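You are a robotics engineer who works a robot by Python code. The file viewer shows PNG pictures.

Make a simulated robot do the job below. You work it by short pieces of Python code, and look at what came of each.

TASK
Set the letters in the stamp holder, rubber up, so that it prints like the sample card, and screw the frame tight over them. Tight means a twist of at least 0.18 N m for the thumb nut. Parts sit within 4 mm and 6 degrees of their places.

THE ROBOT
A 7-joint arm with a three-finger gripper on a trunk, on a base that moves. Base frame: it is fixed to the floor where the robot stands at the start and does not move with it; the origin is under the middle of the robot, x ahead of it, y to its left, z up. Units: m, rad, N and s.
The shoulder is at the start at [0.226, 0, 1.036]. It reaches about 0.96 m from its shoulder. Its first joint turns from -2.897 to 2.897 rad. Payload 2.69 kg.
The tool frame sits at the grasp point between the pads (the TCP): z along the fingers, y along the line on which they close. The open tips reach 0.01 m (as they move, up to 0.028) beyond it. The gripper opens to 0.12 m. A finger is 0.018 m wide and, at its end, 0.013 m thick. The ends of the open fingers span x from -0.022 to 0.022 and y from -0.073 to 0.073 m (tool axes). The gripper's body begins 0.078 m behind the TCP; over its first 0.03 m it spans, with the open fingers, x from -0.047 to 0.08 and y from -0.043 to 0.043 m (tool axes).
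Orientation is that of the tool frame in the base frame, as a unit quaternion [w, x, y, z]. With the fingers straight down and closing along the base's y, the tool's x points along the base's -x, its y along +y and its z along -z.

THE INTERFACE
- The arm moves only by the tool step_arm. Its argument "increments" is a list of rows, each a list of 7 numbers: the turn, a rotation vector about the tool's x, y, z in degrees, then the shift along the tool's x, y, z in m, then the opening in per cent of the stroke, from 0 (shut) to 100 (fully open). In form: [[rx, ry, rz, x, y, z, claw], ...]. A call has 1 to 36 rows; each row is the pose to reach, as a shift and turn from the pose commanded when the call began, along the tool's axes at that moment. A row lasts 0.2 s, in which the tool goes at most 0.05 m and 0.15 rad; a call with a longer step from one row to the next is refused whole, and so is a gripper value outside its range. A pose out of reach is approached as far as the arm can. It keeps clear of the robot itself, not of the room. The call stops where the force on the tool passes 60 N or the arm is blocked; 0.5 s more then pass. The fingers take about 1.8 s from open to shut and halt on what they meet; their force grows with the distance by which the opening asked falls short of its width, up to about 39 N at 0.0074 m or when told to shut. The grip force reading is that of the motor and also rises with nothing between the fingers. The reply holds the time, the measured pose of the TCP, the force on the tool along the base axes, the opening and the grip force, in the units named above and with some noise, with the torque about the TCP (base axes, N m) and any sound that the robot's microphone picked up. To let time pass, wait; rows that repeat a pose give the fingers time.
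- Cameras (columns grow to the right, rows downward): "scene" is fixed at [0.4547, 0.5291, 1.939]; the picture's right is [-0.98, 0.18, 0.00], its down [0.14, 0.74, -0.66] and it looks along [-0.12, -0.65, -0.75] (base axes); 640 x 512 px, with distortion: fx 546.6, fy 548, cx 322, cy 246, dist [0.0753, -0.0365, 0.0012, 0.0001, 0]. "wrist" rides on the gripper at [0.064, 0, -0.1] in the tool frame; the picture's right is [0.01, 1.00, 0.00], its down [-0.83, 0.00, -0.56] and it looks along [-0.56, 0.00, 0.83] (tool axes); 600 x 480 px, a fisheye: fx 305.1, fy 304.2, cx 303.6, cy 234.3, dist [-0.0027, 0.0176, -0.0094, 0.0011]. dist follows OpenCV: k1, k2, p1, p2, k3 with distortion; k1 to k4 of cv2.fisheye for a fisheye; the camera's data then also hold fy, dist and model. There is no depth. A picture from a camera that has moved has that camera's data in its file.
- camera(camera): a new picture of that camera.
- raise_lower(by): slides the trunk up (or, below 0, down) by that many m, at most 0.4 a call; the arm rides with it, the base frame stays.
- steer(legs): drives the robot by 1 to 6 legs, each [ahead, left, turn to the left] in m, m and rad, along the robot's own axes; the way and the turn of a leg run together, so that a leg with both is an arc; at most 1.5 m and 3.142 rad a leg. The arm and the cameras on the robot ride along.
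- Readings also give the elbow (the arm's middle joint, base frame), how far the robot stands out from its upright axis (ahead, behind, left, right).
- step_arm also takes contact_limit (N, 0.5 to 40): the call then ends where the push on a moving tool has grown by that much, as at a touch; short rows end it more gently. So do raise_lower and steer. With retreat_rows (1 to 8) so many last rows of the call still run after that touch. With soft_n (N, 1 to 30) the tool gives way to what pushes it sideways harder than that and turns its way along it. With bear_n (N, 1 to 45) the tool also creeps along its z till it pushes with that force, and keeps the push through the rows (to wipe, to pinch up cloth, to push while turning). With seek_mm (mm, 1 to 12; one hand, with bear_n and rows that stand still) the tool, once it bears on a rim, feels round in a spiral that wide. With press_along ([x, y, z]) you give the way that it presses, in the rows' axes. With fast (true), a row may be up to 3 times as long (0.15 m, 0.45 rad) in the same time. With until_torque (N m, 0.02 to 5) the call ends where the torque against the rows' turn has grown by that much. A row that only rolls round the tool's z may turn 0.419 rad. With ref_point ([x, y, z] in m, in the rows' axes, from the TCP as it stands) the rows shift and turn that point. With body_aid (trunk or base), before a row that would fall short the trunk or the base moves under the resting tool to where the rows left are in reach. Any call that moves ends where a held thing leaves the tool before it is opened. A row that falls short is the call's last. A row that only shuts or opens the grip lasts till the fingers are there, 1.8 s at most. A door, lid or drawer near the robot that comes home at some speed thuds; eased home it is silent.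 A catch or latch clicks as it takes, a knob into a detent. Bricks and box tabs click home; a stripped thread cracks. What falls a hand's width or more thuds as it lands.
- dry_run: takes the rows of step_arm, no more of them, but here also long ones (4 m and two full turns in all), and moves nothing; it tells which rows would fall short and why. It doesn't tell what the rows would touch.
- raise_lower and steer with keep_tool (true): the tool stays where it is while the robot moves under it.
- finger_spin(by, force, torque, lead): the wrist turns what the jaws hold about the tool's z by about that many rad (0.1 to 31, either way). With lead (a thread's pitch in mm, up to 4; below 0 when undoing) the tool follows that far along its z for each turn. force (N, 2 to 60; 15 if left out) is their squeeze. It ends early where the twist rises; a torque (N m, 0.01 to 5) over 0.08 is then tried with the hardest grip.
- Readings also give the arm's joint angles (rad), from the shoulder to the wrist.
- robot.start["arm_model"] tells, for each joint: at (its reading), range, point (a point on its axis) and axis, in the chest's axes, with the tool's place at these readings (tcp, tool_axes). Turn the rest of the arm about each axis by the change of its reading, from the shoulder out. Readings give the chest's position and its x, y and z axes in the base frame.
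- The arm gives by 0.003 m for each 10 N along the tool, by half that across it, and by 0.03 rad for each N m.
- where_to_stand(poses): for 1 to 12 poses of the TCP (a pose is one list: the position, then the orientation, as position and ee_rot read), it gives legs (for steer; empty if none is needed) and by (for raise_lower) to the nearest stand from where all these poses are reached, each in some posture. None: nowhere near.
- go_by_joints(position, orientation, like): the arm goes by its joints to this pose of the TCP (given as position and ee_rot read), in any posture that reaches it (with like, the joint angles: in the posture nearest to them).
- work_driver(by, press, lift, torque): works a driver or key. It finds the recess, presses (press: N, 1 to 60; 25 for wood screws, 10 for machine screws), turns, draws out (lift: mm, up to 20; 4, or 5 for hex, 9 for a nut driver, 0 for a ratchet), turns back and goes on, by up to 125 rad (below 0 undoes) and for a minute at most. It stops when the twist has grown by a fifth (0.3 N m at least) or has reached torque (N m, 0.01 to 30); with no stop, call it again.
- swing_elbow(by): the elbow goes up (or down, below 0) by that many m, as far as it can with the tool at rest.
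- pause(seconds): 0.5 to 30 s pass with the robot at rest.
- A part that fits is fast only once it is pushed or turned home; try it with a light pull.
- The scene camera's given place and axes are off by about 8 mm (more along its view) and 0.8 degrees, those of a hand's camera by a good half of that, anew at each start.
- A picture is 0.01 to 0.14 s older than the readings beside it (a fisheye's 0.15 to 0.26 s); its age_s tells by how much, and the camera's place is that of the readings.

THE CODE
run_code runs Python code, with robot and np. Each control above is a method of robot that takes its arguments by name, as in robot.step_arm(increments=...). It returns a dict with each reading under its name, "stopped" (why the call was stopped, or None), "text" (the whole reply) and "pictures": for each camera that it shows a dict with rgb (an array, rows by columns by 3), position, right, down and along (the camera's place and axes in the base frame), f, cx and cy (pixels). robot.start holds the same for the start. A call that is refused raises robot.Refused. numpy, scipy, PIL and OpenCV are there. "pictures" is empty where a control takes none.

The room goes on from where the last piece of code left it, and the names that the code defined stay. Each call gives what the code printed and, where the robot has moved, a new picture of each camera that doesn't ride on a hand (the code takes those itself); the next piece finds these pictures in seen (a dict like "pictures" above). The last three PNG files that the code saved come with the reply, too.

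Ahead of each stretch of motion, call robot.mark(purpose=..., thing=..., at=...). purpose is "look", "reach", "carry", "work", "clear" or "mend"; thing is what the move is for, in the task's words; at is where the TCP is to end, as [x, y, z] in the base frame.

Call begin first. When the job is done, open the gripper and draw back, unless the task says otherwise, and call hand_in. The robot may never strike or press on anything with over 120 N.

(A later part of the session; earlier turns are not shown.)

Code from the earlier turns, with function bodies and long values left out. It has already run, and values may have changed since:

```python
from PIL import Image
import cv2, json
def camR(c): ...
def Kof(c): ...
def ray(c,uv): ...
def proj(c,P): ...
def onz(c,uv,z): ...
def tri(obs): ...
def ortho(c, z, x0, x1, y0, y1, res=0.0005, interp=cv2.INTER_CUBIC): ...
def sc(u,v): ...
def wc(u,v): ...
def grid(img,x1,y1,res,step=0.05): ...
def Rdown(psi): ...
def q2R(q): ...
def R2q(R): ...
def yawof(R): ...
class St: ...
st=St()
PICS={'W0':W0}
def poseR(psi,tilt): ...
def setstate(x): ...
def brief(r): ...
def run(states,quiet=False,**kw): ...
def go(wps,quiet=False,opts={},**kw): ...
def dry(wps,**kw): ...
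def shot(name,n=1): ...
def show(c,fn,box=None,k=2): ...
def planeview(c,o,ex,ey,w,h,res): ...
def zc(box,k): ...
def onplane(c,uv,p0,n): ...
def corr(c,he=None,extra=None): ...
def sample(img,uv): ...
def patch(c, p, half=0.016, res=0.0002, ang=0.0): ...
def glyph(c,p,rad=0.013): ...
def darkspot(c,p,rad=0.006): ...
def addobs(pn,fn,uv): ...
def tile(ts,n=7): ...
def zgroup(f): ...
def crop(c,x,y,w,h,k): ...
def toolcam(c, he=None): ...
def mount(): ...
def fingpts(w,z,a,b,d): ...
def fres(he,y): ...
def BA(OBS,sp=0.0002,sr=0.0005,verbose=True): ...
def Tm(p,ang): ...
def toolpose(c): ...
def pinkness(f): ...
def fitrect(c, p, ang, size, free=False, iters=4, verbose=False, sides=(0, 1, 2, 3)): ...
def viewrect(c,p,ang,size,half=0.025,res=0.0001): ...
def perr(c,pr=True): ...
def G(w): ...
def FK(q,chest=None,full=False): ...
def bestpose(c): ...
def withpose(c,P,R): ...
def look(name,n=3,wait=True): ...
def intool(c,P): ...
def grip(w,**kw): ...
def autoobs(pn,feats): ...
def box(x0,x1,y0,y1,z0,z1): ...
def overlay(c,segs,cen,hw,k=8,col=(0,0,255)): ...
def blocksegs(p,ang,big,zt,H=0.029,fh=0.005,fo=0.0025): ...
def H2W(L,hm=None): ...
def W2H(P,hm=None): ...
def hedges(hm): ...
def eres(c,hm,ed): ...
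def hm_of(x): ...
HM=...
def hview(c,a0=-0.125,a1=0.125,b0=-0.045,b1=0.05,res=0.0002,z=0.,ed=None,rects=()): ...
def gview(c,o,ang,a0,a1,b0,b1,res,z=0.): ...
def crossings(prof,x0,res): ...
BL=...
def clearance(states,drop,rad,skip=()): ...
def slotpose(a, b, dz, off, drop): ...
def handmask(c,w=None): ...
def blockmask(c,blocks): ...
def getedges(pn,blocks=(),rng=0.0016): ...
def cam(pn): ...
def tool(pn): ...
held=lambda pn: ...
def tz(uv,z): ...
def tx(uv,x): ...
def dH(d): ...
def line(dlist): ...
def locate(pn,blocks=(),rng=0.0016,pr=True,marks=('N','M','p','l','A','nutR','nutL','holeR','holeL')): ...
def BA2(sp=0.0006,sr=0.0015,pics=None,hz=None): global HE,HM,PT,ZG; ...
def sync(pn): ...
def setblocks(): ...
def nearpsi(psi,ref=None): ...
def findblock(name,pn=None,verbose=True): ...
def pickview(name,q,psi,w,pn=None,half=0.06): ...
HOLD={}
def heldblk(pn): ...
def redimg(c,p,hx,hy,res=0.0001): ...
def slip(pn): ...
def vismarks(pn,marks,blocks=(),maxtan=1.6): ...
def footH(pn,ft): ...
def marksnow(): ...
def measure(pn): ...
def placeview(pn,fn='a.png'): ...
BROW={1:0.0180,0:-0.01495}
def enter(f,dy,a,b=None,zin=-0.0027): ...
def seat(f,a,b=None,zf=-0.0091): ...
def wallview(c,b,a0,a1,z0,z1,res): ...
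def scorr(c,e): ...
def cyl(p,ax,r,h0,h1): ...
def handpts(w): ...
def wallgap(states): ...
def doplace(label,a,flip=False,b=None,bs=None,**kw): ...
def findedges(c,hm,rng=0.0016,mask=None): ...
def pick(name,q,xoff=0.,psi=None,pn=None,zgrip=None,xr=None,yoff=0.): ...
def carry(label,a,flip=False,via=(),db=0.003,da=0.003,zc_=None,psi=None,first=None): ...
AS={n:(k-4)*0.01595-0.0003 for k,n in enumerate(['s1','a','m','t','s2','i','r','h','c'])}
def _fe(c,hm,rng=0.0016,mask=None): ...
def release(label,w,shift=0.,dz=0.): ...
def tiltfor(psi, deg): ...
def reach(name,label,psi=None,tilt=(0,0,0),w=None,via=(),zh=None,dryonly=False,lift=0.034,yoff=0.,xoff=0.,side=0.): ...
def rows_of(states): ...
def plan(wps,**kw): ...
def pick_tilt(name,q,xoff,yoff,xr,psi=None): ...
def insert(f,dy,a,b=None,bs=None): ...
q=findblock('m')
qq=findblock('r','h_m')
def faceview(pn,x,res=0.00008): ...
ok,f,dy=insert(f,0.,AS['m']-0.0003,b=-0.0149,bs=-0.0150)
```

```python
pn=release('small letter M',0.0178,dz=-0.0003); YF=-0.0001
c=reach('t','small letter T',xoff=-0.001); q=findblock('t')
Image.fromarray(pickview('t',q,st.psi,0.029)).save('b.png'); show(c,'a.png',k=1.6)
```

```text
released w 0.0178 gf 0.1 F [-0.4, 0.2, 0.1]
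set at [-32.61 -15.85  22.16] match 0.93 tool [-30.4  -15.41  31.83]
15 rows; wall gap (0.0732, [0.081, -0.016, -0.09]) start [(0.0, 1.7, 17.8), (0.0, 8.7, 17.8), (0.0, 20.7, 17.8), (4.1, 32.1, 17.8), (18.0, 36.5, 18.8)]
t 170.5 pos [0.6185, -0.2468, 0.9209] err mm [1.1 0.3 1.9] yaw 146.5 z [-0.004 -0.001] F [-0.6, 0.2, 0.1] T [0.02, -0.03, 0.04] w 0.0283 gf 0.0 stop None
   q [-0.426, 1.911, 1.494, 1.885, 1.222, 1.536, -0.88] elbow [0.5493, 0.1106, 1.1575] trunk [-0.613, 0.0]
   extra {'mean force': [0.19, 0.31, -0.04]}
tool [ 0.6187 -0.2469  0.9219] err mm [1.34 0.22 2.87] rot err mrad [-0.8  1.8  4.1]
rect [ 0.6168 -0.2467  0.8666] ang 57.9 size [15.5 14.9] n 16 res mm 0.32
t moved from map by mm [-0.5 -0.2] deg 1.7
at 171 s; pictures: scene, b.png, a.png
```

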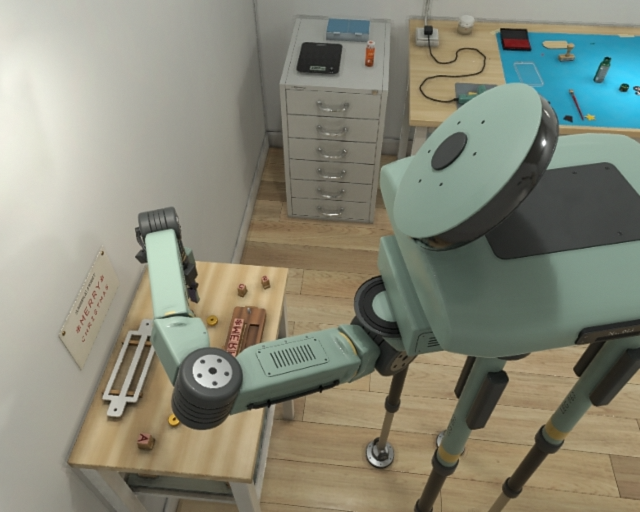

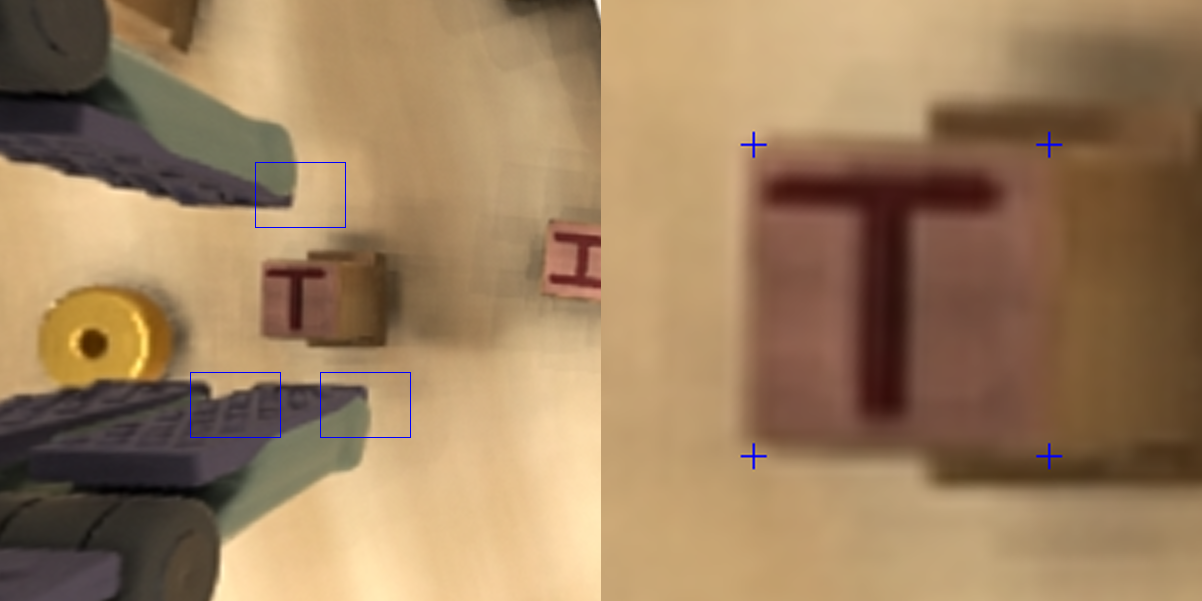

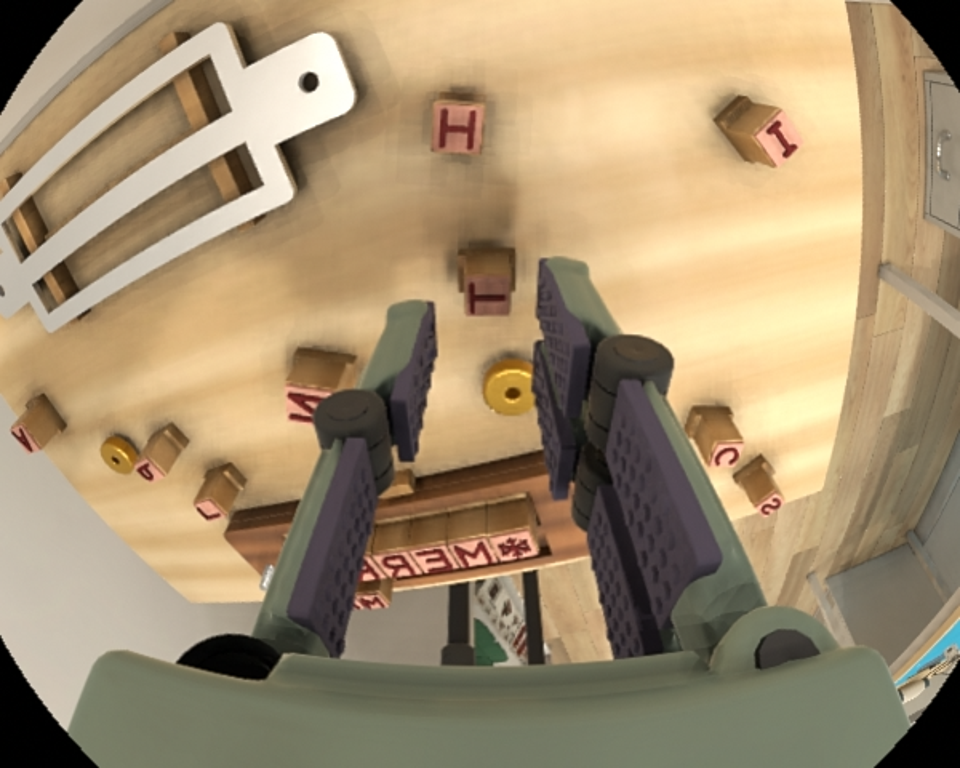

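```python
def doplace(label,a,flip=False,b=None,bs=None,**kw):
    f,dy=carry(label,a,flip,**kw); sg=-1 if flip else 1
    if abs(f[0]-a-0.003)<0.0022 and abs(f[1]-BROW[HOLD['big']]+sg*0.003)<0.0022 and 0.0010<f[2]<0.0050:
        ok,f,dy=insert(f,0.,a-0.0002,b=b,bs=bs); print('OK' if ok else 'CHECK'); return ok,f,dy
    print('HOVER OFF'); placeview('p_'+HOLD['name']); return False,f,dy
BIAS=np.array([0.0008,0,0.0])
if pick('t',q,xoff=-0.0012,psi=146.5,xr=(-0.0023,-0.0002)):
    ok,f,dy=doplace('small letter T',AS['t'],b=-0.0148,bs=-0.01485)
```

```text
wall (0.0734, [0.081, -0.016, -0.09])
bottom F [0.18, 0.1, 0.13]
block in tool [ 0.17 -0.04  9.79]
shift mm 1.37
t 173.8 pos [0.62, -0.2473, 0.8778] err mm [2.4 1.  1.7] yaw 146.4 z [-0.004 -0.001] F [0.5, 0.4, 3.0] T [0.0, 0.0, 0.0] w 0.0158 gf 11.0 stop None
   q [-0.419, 1.862, 1.569, 1.918, 1.292, 1.473, -0.899] elbow [0.5536, 0.1057, 1.1402] trunk [-0.613, 0.0]
   extra {"joints allow a turn about the tool's z of": [3.84, -2.094]}
rect [-0.0018  0.      0.012 ] ang 88.9 size [15.5 14.9] n 8 res mm 0.21
in hand: x -1.82 z 10.06 glyph [-1.86 -1.67 10.06]
18 rows; clearance (0.0311, 'h') wall (0.0726, [0.081, -0.016, -0.09]) end [[9.6, 5.2, 29.9], [4.5, -1.0, 23.3], [2.3, -1.0, 13.9], [1.0, -0.5, 6.2], [0.2, -0.1, 1.6]]
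t 178.2 pos [0.4918, -0.1098, 0.9018] err mm [1.1 0.3 2.3] yaw 73.9 z [-0.003 -0.002] F [-1.5, 0.2, 0.1] T [0.01, 0.0, -0.01] w 0.0158 gf 10.2 stop None
   q [-0.862, 1.669, 1.25, 2.47, 1.255, 1.688, 0.208] elbow [0.4834, 0.2495, 1.0807] trunk [-0.613, 0.0]
   extra {'mean force': [0.31, 0.21, -0.16]}
tool [ 0.4921 -0.1091  0.9017] err mm [1.35 0.92 2.24] rot err mrad [-1.9  1.6  1.3]
locate [-1.17 -0.38 -0.18 -0.99 -1.25  2.88] n {4: 19, 5: 16, 7: 5, 8: 8, 9: 4} med mm 0.155 ['N', 'nutR'] [-0.12  0.32 -0.41 -0.22]
slip mm [0. 0.] match 0.89
foot [-13.42 -18.53   4.61] dyaw 0.24
enter F [-1.62, 0.16, 1.09] w 0.0158
locate [-1.42 -0.82 -0.07 -0.92 -1.62  2.08] n {4: 19, 5: 16, 7: 5, 8: 23, 9: 7} med mm 0.111 ['N', 'nutR'] [-0.08  0.35 -0.3  -0.03]
slip mm [0. 0.] match 0.90
foot [-16.5  -14.65  -1.83] dyaw 0.22
F holder [ 0.3  -1.6   1.09]
NOT ENTERED FREELY
CHECK
at 180 s; pictures: scene, a.png
```

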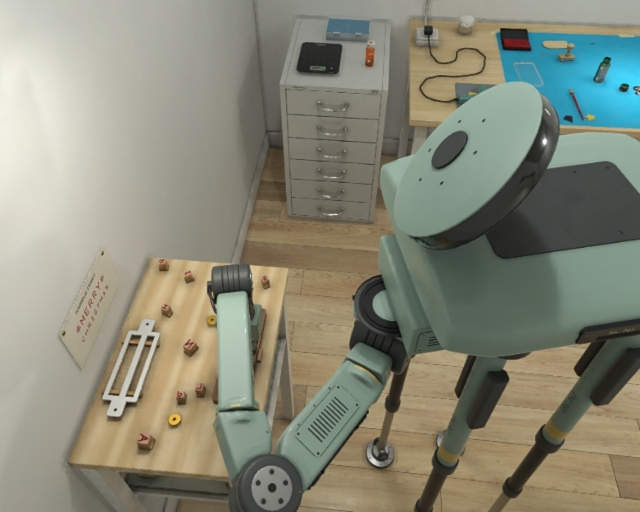

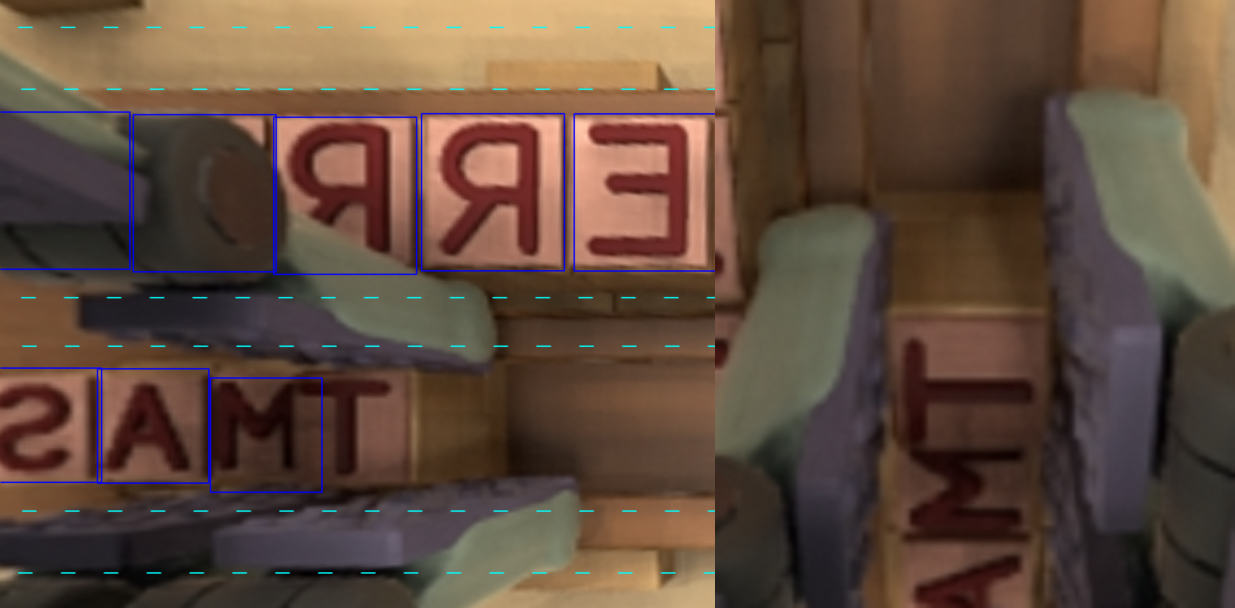

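```python
def seat_ease(f,a,db):
    da,dz=a-f[0],-0.0084-f[2]
    run(line([dH(l) for l in [[0,db,0],[da*0.5,db,dz*0.25],[da,db,dz*0.6],[da,db,dz*0.9],[da,db,dz]]]),quiet=True)
    pn='s_'+HOLD['name']; look(pn); print('seat F',np.round(W2H(np.array(st.last['mean force'])+HM['o']),2)); f,dy=measure(pn); placeview(pn); return f,dy
f,dy=seat_ease(f,AS['t']-0.0002,-0.0005)
```

```text
seat F [-0.06  0.12  1.15]
locate [-0.78 -0.71  0.11 -1.2  -1.67  2.04] n {4: 18, 5: 16, 7: 5, 8: 9, 9: 9} med mm 0.120 ['N', 'nutR'] [-0.05  0.28 -0.43 -0.08]
slip mm [ 0.  -0.1] match 0.93
foot [-16.56 -14.76  -8.6 ] dyaw 0.23
at 182 s; pictures: scene, a.png
```

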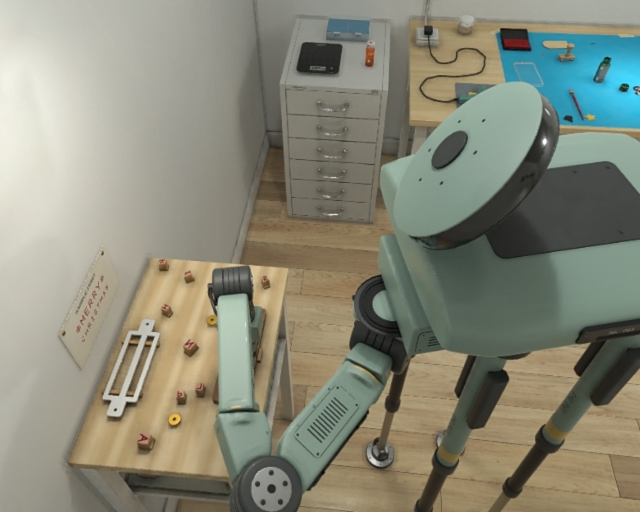

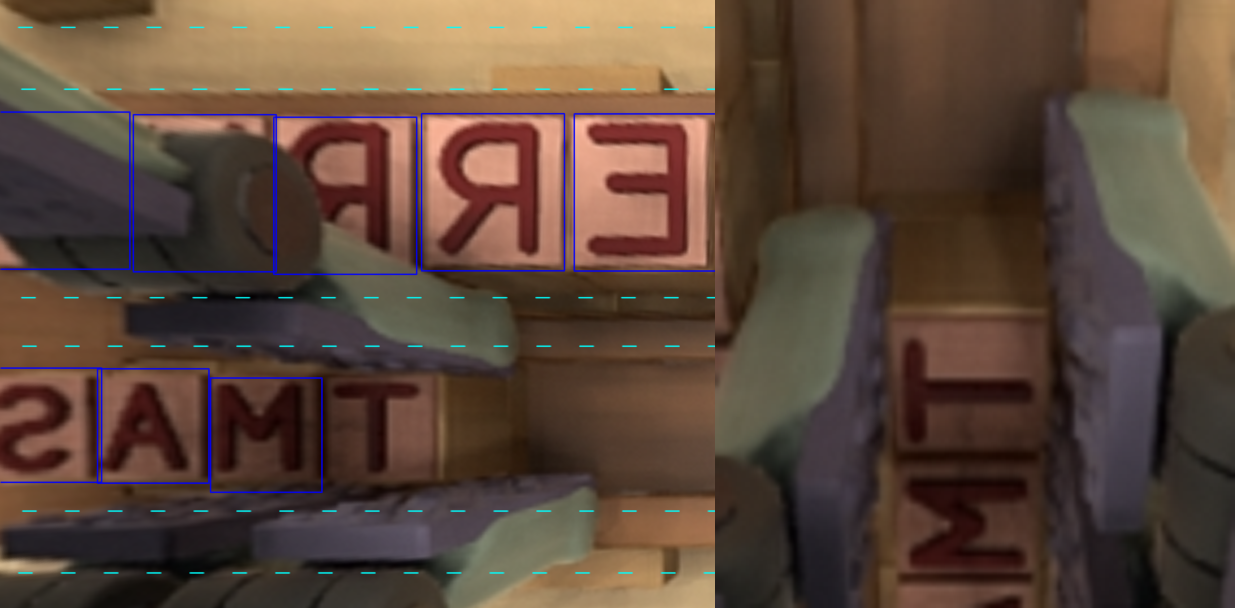

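```python
def insert(f,dy,a,b=None,bs=None):
    f,dy=enter(f,dy,a,b); pn='e_'+HOLD['name']
    sl,_=slip(pn); F=np.array(st.last['mean force']); Fh=W2H(F+HM['o'])
    print('F holder',np.round(Fh,2))
    if np.abs(sl).max()>0.00045 or f[2]>-0.0012 or np.linalg.norm(F)>3.2 or (Fh[2]>1.2 and abs(Fh[1])<0.6*Fh[2]):
        print('NOT ENTERED FREELY'); placeview(pn); return False,f,dy
    if abs(Fh[1])>0.8: f,dy=seat_ease(f,a,np.sign(Fh[1])*0.0005)
    else: f,dy=seat(f,a,0.5*(f[1]+(bs if bs is not None else b)),zf=-0.0089)
    pn='s_'+HOLD['name']; placeview(pn); sl,_=slip(pn)
    return (np.linalg.norm(st.last['mean force'])<7 and f[2]<-0.0074 and np.abs(sl).max()<0.0006),f,dy
pn=release('small letter T',0.0178)
BL['s2']=(BL['s2'][0],BL['s2'][1],BL['s2'][2]-180,0)
c=reach('s2','small letter S (middle of CHRISTMAS)',xoff=-0.001); q=findblock('s2')
Image.fromarray(pickview('s2',q,st.psi,0.029)).save('b.png'); show(c,'a.png',k=1.6)
```

```text
released w 0.0174 gf 0.0 F [-0.6, -0.3, 0.2]
set at [-16.46 -14.7   22.17] match 0.92 tool [-14.85 -15.2   31.68]
13 rows; wall gap (0.2626, [-0.029, -0.043, -0.078]) start [(0.0, 1.6, 17.8), (0.0, 8.6, 17.8), (0.0, 20.5, 17.8), (5.4, 31.9, 18.1), (24.2, 36.3, 19.1)]
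t 186.5 pos [0.4314, -0.3122, 0.9183] err mm [ 0.7 -0.7 -0.7] yaw 16.4 z [0.004 0.003] F [-0.4, -0.3, -0.3] T [0.0, 0.0, -0.01] w 0.0284 gf 0.0 stop None
   q [-0.129, 1.73, 1.307, 2.192, 1.288, 1.693, 0.754] elbow [0.5798, 0.0104, 1.1004] trunk [-0.613, 0.0]
   extra {'mean force': [-0.01, -0.16, 0.22]}
tool [ 0.4317 -0.3117  0.9193] err mm [ 0.97 -0.22  0.33] rot err mrad [ 1.8 -2.6 -1.3]
rect [ 0.4319 -0.3106  0.8666] ang -73.7 size [15.5 14.9] n 16 res mm 0.28
s2 moved from map by mm [-0.5  0.6] deg -0.2
at 187 s; pictures: scene, b.png, a.png
```

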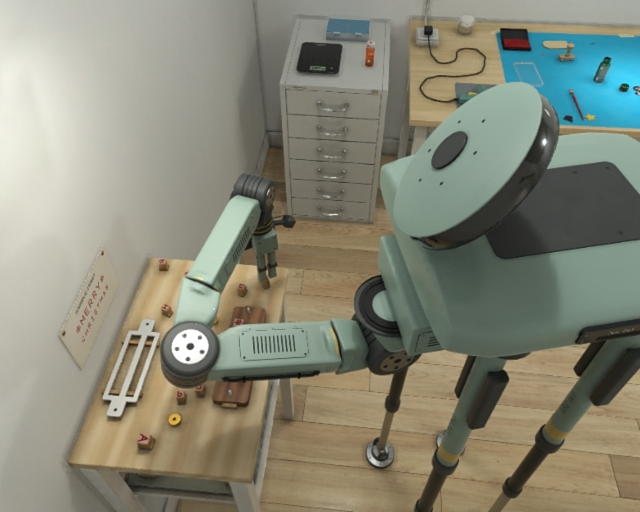

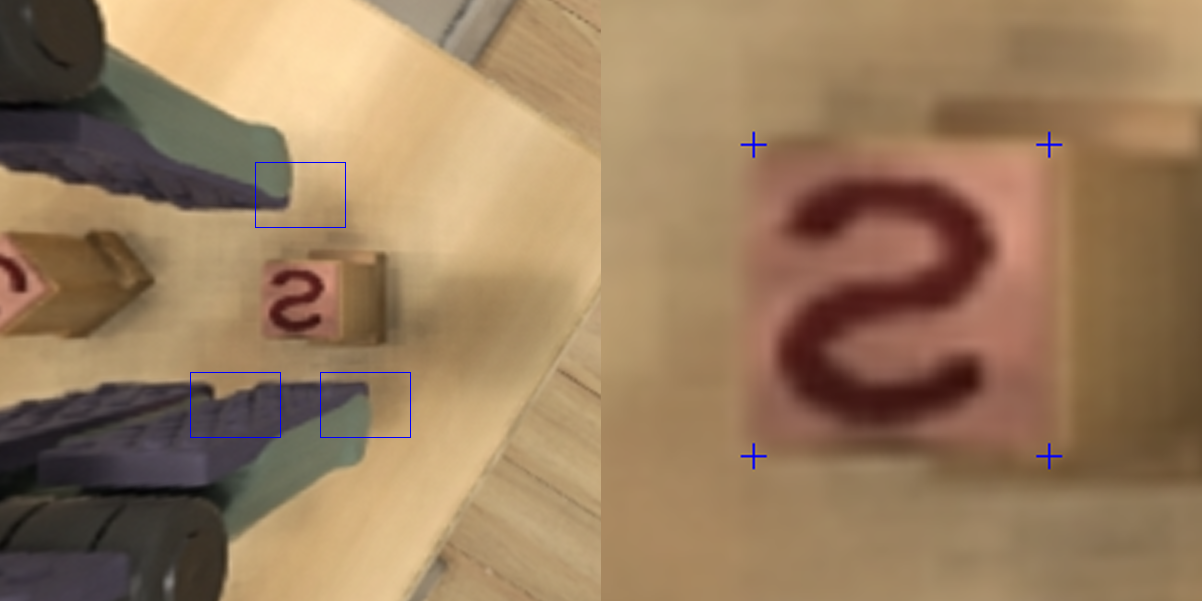

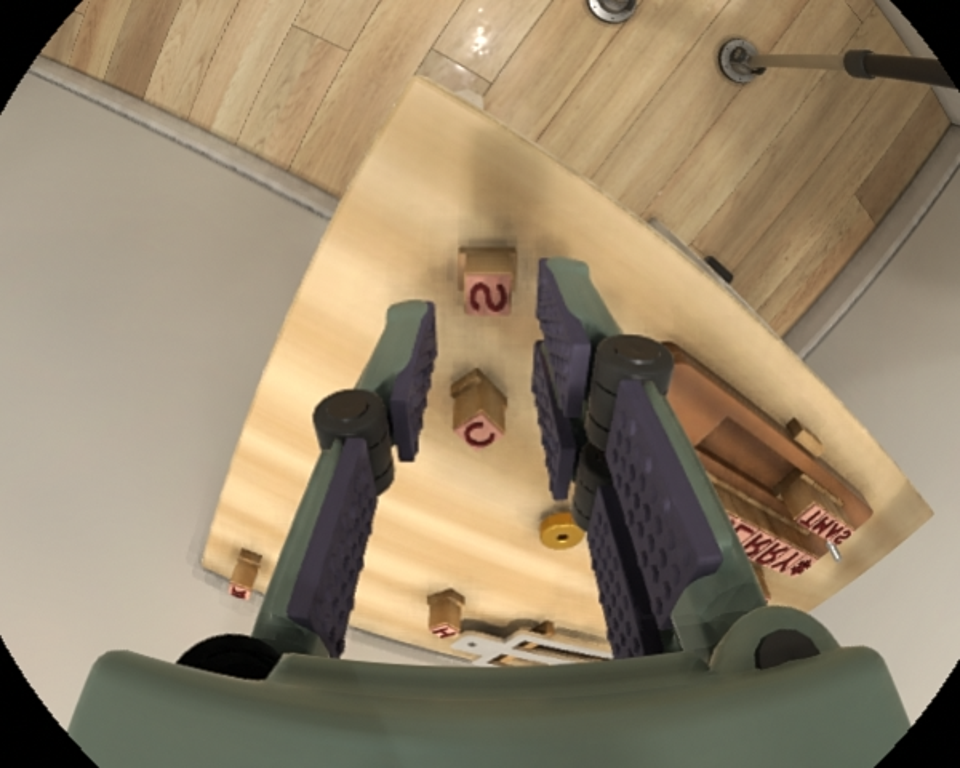

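```python
BIAS=np.array([0.0008,0,0.0004])
if pick('s2',q,xoff=-0.0012,xr=(-0.0024,-0.0001)):
    ok,f,dy=doplace('small letter S (middle of CHRISTMAS)',AS['s2'],b=-0.01495,bs=-0.01495)
```

```text
wall (0.2657, [-0.048, -0.02, -0.085])
bottom F [0.27, 0.31, 0.11]
block in tool [-1.26 -0.75 11.71]
t 189.1 pos [0.4305, -0.3114, 0.8797] err mm [ 0.7 -0.7  1. ] yaw 16.6 z [0.006 0.003] F [1.4, -0.4, -0.5] T [0.0, 0.0, -0.01] w 0.0159 gf 11.4 stop None
   q [-0.136, 1.686, 1.393, 2.231, 1.372, 1.642, 0.744] elbow [0.5854, 0.0169, 1.0829] trunk [-0.613, 0.0]
   extra {'mean force': [-0.1, 0.29, 0.06], "joints allow a turn about the tool's z of": [2.269, -3.84]}
rect [-0.001  -0.      0.0135] ang 89.0 size [15.5 14.9] n 8 res mm 0.25
in hand: x -0.98 z 11.58 glyph [-0.62  0.14 11.58]
16 rows; clearance (0.0291, 'c') wall (0.2656, [-0.029, -0.043, -0.078]) end [[15.1, -1.9, 30.1], [4.7, -1.5, 23.2], [2.3, -1.0, 13.7], [0.9, -0.5, 6.1], [0.2, -0.1, 1.6]]
t 193.0 pos [0.4862, -0.1249, 0.9014] err mm [-0.3 -0.3  0.8] yaw 73.5 z [ 0.001 -0.002] F [-0.1, -0.4, -0.1] T [-0.02, -0.03, 0.01] w 0.0159 gf 11.4 stop None
   q [-0.805, 1.691, 1.258, 2.461, 1.253, 1.669, 0.164] elbow [0.4974, 0.2331, 1.0905] trunk [-0.613, 0.0]
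   extra {'mean force': [0.15, 0.16, 0.35]}
tool [ 0.4875 -0.1251  0.902 ] err mm [ 1.01 -0.57  1.33] rot err mrad [-1.2 -1.1 -2.5]
locate [-0.6  -0.8  -0.5  -0.3  -1.18  1.64] n {4: 15, 5: 12, 7: 5, 8: 14, 9: 9} med mm 0.113 ['N', 'nutR'] [-0.18  0.25 -0.49 -0.19]
slip mm [-0.1  0. ] match 0.98
foot [  4.05 -17.62   3.03] dyaw -0.05
enter F [-0.51, -0.7, -0.34] w 0.0159
locate [-0.75 -0.89  0.04 -0.19 -1.77  1.38] n {4: 15, 5: 13, 7: 5, 8: 14, 9: 9} med mm 0.122 ['N', 'nutR'] [-0.35  0.03 -0.48 -0.19]
slip mm [-0.1  0. ] match 0.98
foot [ -1.82 -15.31  -3.63] dyaw -0.07
F holder [ 0.81 -0.29 -0.34]
seat F [0.17, -0.4, -0.1] w 0.0159
locate [-0.76 -0.44  0.13 -0.23 -1.67  1.85] n {4: 14, 5: 12, 7: 5, 8: 10, 9: 13} med mm 0.155 ['N', 'nutR'] [-0.24  0.12 -0.53 -0.36]
slip mm [0. 0.] match 0.98
foot [ -0.27 -15.28  -8.19] dyaw -0.06
OK
at 197 s; pictures: scene, a.png
```

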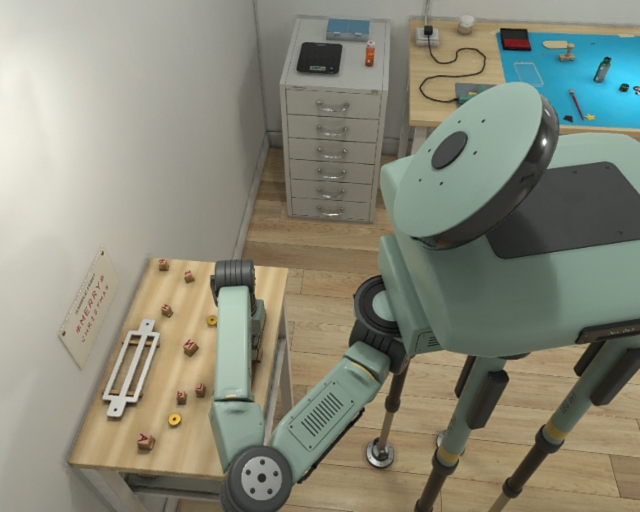

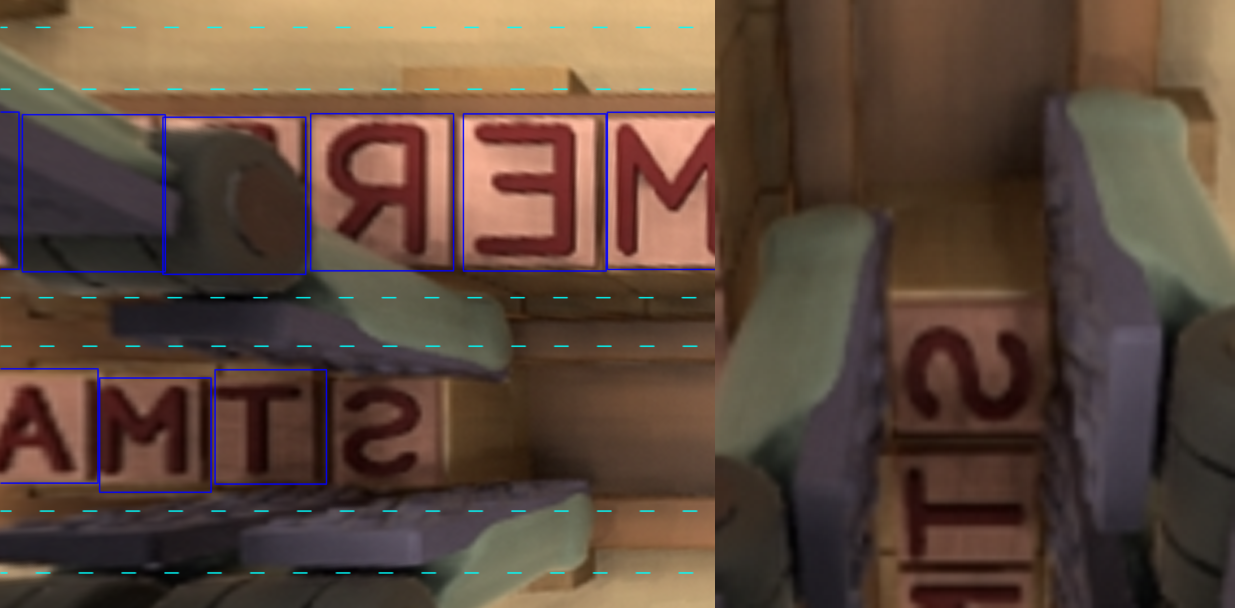

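```python
pn=release('small letter S (middle of CHRISTMAS)',0.0178,dz=-0.0005)
AS.update(i=0.0152,r=0.0310,h=0.0468,c=0.0634)
c=reach('i','small letter I',xoff=-0.001); q=findblock('i')
Image.fromarray(pickview('i',q,st.psi,0.029)).save('b.png'); show(c,'a.png',k=1.6)
```

```text
released w 0.0175 gf 0.1 F [-0.2, -0.1, -0.1]
set at [ -0.26 -15.28  22.17] match 0.96 tool [  0.72 -15.61  32.94]
12 rows; wall gap (0.0667, [0.081, -0.016, -0.09]) start [(0.0, 1.8, 17.8), (0.0, 9.2, 17.8), (0.0, 21.7, 17.8), (9.6, 32.8, 18.2), (39.1, 36.0, 19.4)]
t 201.0 pos [0.6184, -0.3642, 0.9192] err mm [ 1.9 -0.7  0.2] yaw 106.3 z [ 0.002 -0.001] F [-0.1, -0.8, 0.3] T [-0.01, -0.01, 0.01] w 0.0284 gf 0.1 stop None
   q [-0.086, 1.827, 1.513, 1.62, 1.311, 1.613, -0.262] elbow [0.5751, -0.0004, 1.1287] trunk [-0.613, 0.0]
   extra {'mean force': [-0.26, 0.09, -0.07]}
tool [ 0.6181 -0.3642  0.9192] err mm [ 1.63 -0.72  0.24] rot err mrad [-1.6 -0.   1. ]
rect [ 0.6159 -0.3631  0.8666] ang 14.6 size [15.5 14.9] n 16 res mm 0.26
i moved from map by mm [-1.  -0.5] deg -1.7
at 201 s; pictures: scene, b.png, a.png
```

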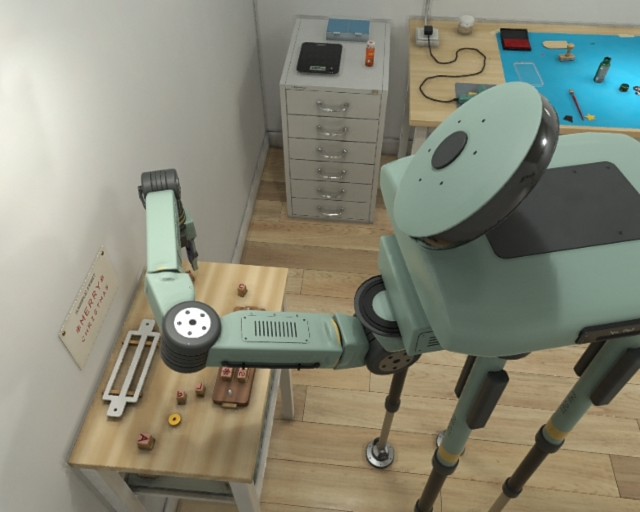

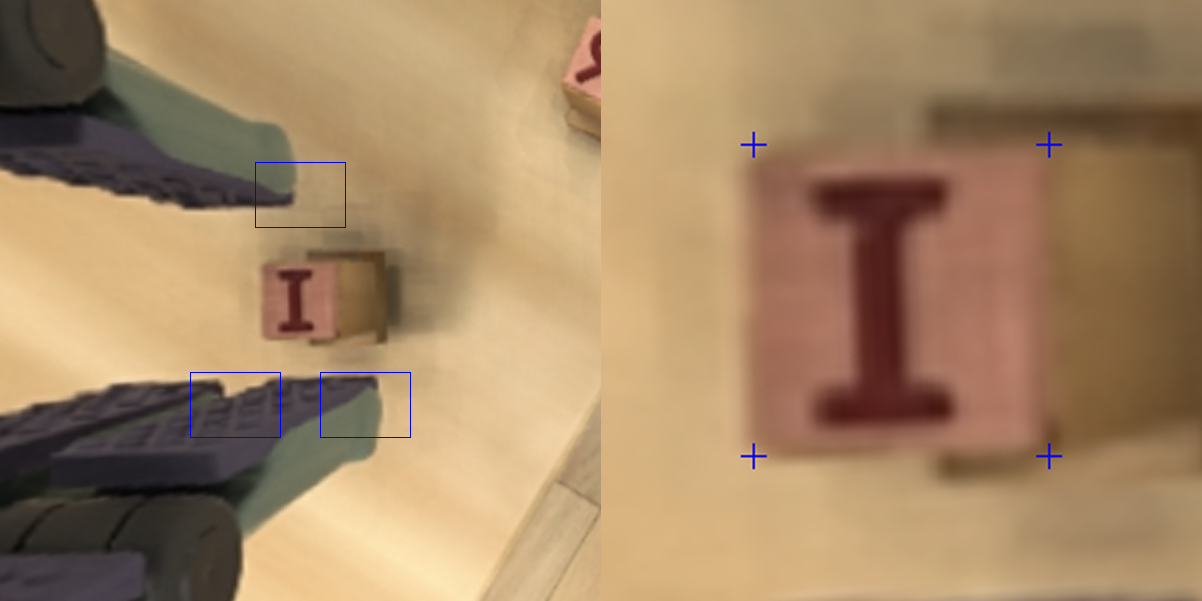

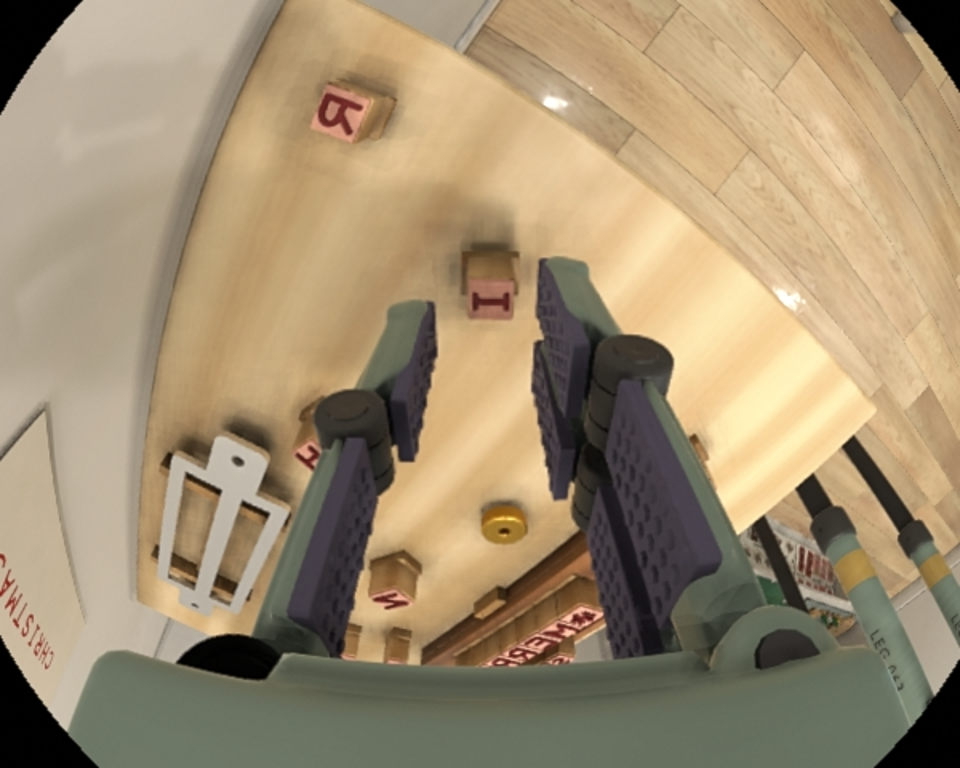

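```python
if pick('i',q,xoff=-0.0012,psi=106.2,xr=(-0.0024,-0.0001)):
    ok,f,dy=doplace('small letter I',AS['i']+0.0002,b=-0.0149,bs=-0.0149)
```

```text
wall (0.0673, [0.081, -0.016, -0.09])
bottom F [0.02, -0.03, 0.25]
block in tool [-0.91  0.25 11.01]
t 203.9 pos [0.6168, -0.3631, 0.8795] err mm [2.2 0.4 0.7] yaw 106.3 z [ 0.002 -0.001] F [0.4, 0.1, -0.1] T [-0.03, -0.04, 0.0] w 0.016 gf 10.9 stop None
   q [-0.091, 1.78, 1.566, 1.658, 1.361, 1.557, -0.281] elbow [0.5819, -0.0045, 1.1125] trunk [-0.613, 0.0]
   extra {'mean force': [0.04, -0.12, 0.1], "joints allow a turn about the tool's z of": [3.316, -2.793]}
rect [-0.0006  0.      0.0128] ang 89.8 size [15.5 14.9] n 8 res mm 0.25
in hand: x -0.60 z 10.88 glyph [-1.07  0.6  10.88]
15 rows; clearance (0.0441, 'c') wall (0.0685, [0.081, -0.016, -0.09]) end [[15.2, 8.8, 30.0], [4.6, -1.0, 23.0], [2.2, -1.0, 13.6], [0.9, -0.5, 6.1], [0.2, -0.1, 1.6]]
t 207.7 pos [0.4831, -0.1394, 0.9006] err mm [ 0.9 -0.1  0.7] yaw 74.0 z [-0.001  0.002] F [0.3, 0.4, 0.2] T [-0.03, 0.04, -0.01] w 0.016 gf 11.1 stop None
   q [-0.754, 1.705, 1.264, 2.452, 1.246, 1.66, 0.117] elbow [0.5077, 0.2182, 1.0939] trunk [-0.613, 0.0]
   extra {'mean force': [-0.2, 0.05, -0.4]}
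tool [ 0.4835 -0.1394  0.9007] err mm [ 1.31 -0.08  0.81] rot err mrad [0.6 1.  2.5]
locate [-0.46 -0.36 -0.2   0.28 -1.79  4.9 ] n {4: 11, 5: 8, 7: 5, 8: 17, 9: 15} med mm 0.120 ['N', 'nutR'] [-0.26  0.27 -0.55 -0.23]
slip mm [-0.1  0. ] match 0.98
foot [ 18.59 -17.74   2.86] dyaw 0.42
enter F [0.62, -0.06, 0.04] w 0.016
locate [-0.57 -0.5  -0.78  0.41 -1.09  3.09] n {4: 11, 5: 8, 7: 5, 8: 18, 9: 19} med mm 0.105 ['N', 'nutR'] [-0.52  0.02 -0.38 -0.12]
slip mm [-0.1  0. ] match 0.98
foot [ 15.71 -15.26  -2.93] dyaw 0.39
F holder [-0.12  0.61  0.04]
seat F [0.09, -0.23, 0.02] w 0.016
locate [-0.45 -0.86 -0.32  0.06 -1.47  3.14] n {4: 10, 5: 8, 7: 5, 8: 15, 9: 22} med mm 0.090 ['N', 'nutR'] [-0.33  0.1  -0.5  -0.21]
slip mm [-0.1  0. ] match 0.98
foot [ 14.94 -15.23  -8.72] dyaw 0.38
OK
at 211 s; pictures: scene, a.png
```

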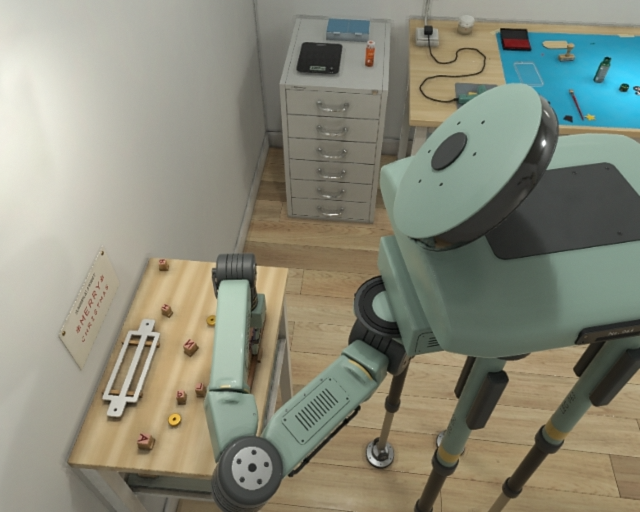

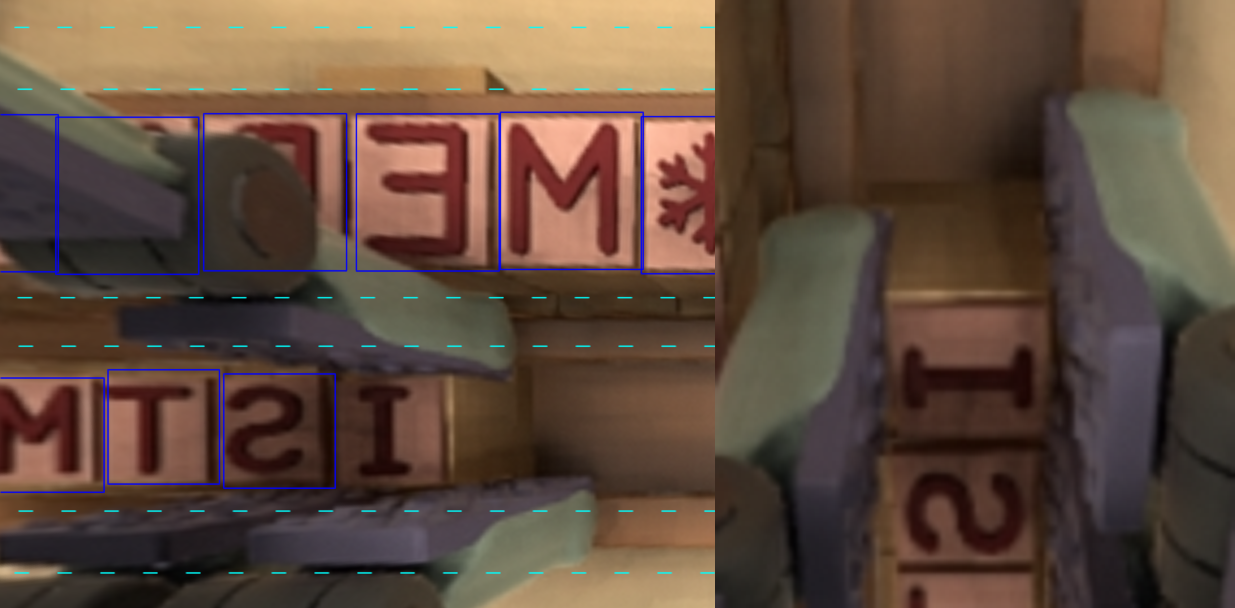

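```python
pn=release('small letter I',0.0178,dz=-0.0002)
c=reach('r','small letter R',xoff=-0.001,yoff=-0.003); q=findblock('r')
Image.fromarray(pickview('r',q,st.psi,0.029)).save('b.png'); show(c,'a.png',k=1.6)
```

```text
released w 0.017 gf 0.0 F [-0.1, 0.5, 0.1]
set at [ 15.16 -14.92  22.17] match 0.97 tool [ 15.57 -14.43  32.74]
14 rows; wall gap (0.0073, [0.004, -0.048, -0.22]) start [(0.0, 1.6, 17.8), (0.0, 8.5, 17.8), (0.0, 20.4, 17.8), (7.3, 31.8, 18.0), (33.2, 36.3, 18.9)]
t 216.0 pos [0.6748, -0.4112, 0.9205] err mm [1.3 1.  1.5] yaw 79.4 z [0.002 0.001] F [-0.9, 1.1, 0.2] T [0.0, 0.03, 0.0] w 0.0282 gf 0.0 stop None
   q [0.091, 1.778, 1.518, 1.278, 1.388, 1.679, 0.372] elbow [0.5708, -0.0673, 1.1079] trunk [-0.613, 0.0]
   extra {'mean force': [-0.08, 0.25, -0.01]}
tool [ 0.6745 -0.412   0.9199] err mm [1.04 0.12 0.87] rot err mrad [-0.7 -0.8 -1.4]
rect [ 0.6777 -0.4118  0.8666] ang -10.3 size [15.5 14.9] n 16 res mm 0.32
r moved from map by mm [ 0.4 -0.1] deg 0.2
at 216 s; pictures: scene, b.png, a.png
```

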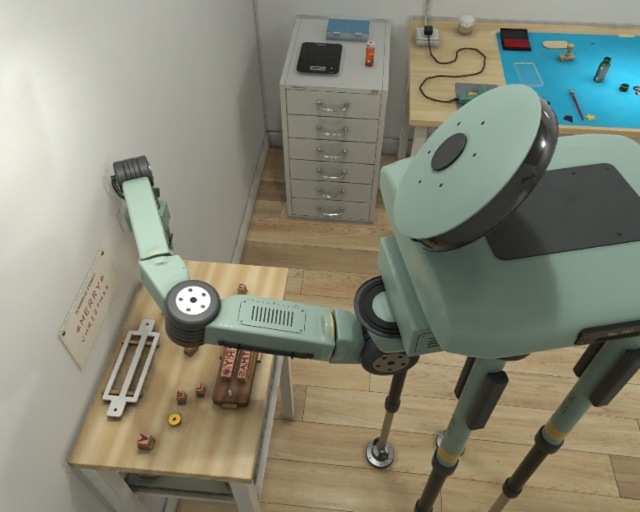

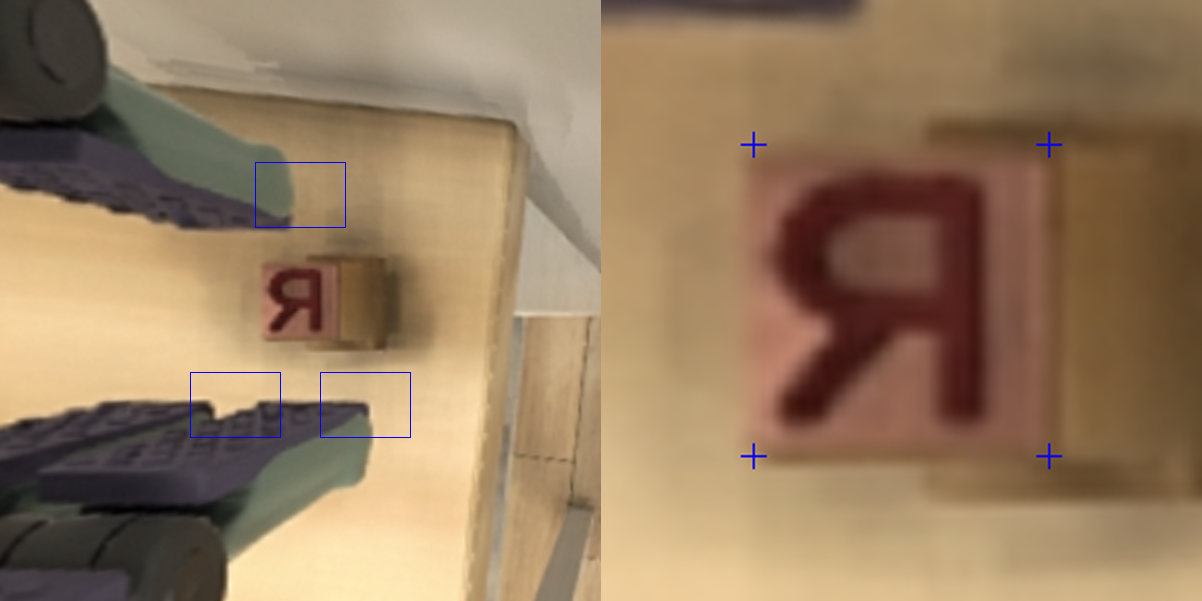

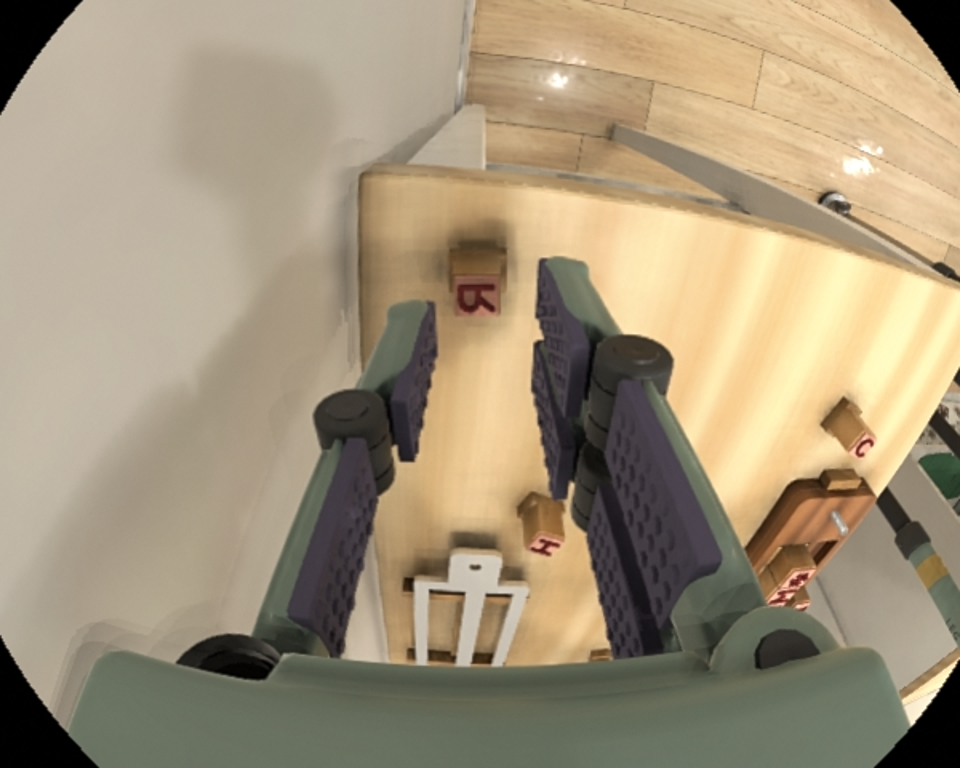

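```python
if pick('r',q,xoff=-0.0012,yoff=-0.0022,xr=(-0.0024,-0.0001)):
    f,dy=carry('small letter R',AS['r']); placeview('p_r')
    Image.fromarray(np.hstack([faceview('p_s1',-0.00142+0.0078),faceview('p_i',-0.0006+0.0078),faceview('p_r',HOLD['x']+0.0078)])).save('b.png')
```

```text
wall (0.0064, [0.004, -0.048, -0.22])
bottom F [-0.26, -0.16, 0.28]
block in tool [-1.83 -1.65 10.13]
t 218.8 pos [0.6745, -0.4121, 0.8789] err mm [0.2 0.6 0.8] yaw 79.7 z [ 0.001 -0.002] F [0.5, 0.6, 0.1] T [0.02, -0.01, -0.03] w 0.0158 gf 11.0 stop None
   q [0.084, 1.726, 1.559, 1.306, 1.424, 1.621, 0.356] elbow [0.5776, -0.0629, 1.089] trunk [-0.613, 0.0]
   extra {'mean force': [-0.31, 0.02, -0.09], "joints allow a turn about the tool's z of": [2.618, -3.316]}
rect [-0.0017  0.      0.0123] ang 89.5 size [15.5 14.9] n 8 res mm 0.30
in hand: x -1.71 z 10.39 glyph [-1.52 -0.76 10.39]
16 rows; clearance (0.0458, 'c') wall (0.0064, [0.004, -0.048, -0.22]) end [[17.2, 14.2, 30.9], [5.6, -0.0, 24.6], [2.5, -1.1, 14.8], [1.0, -0.5, 6.6], [0.3, -0.1, 1.7]]
t 222.8 pos [0.4774, -0.1537, 0.8997] err mm [-0.2  1.6  0.3] yaw 73.7 z [ 0.004 -0.002] F [-0.3, 0.3, 0.6] T [-0.04, 0.01, 0.02] w 0.0158 gf 10.5 stop None
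   q [-0.698, 1.702, 1.272, 2.452, 1.262, 1.655, 0.066] elbow [0.5196, 0.2057, 1.0942] trunk [-0.613, 0.0]
   extra {'mean force': [0.01, -0.31, 0.01]}
tool [ 0.4775 -0.1543  0.9001] err mm [-0.09  1.03  0.64] rot err mrad [-2.2 -3.5  0.1]
locate [-0.8  -0.58  0.24 -0.01 -0.72  1.24] n {4: 8, 5: 5, 7: 5, 8: 10, 9: 14, 10: 11} med mm 0.161 ['N', 'nutR'] [-0.08  0.2  -0.45 -0.19]
slip mm [-0.1  0. ] match 0.94
foot [ 33.95 -19.32   3.1 ] dyaw 0.08
at 223 s; pictures: scene, a.png, b.png
```

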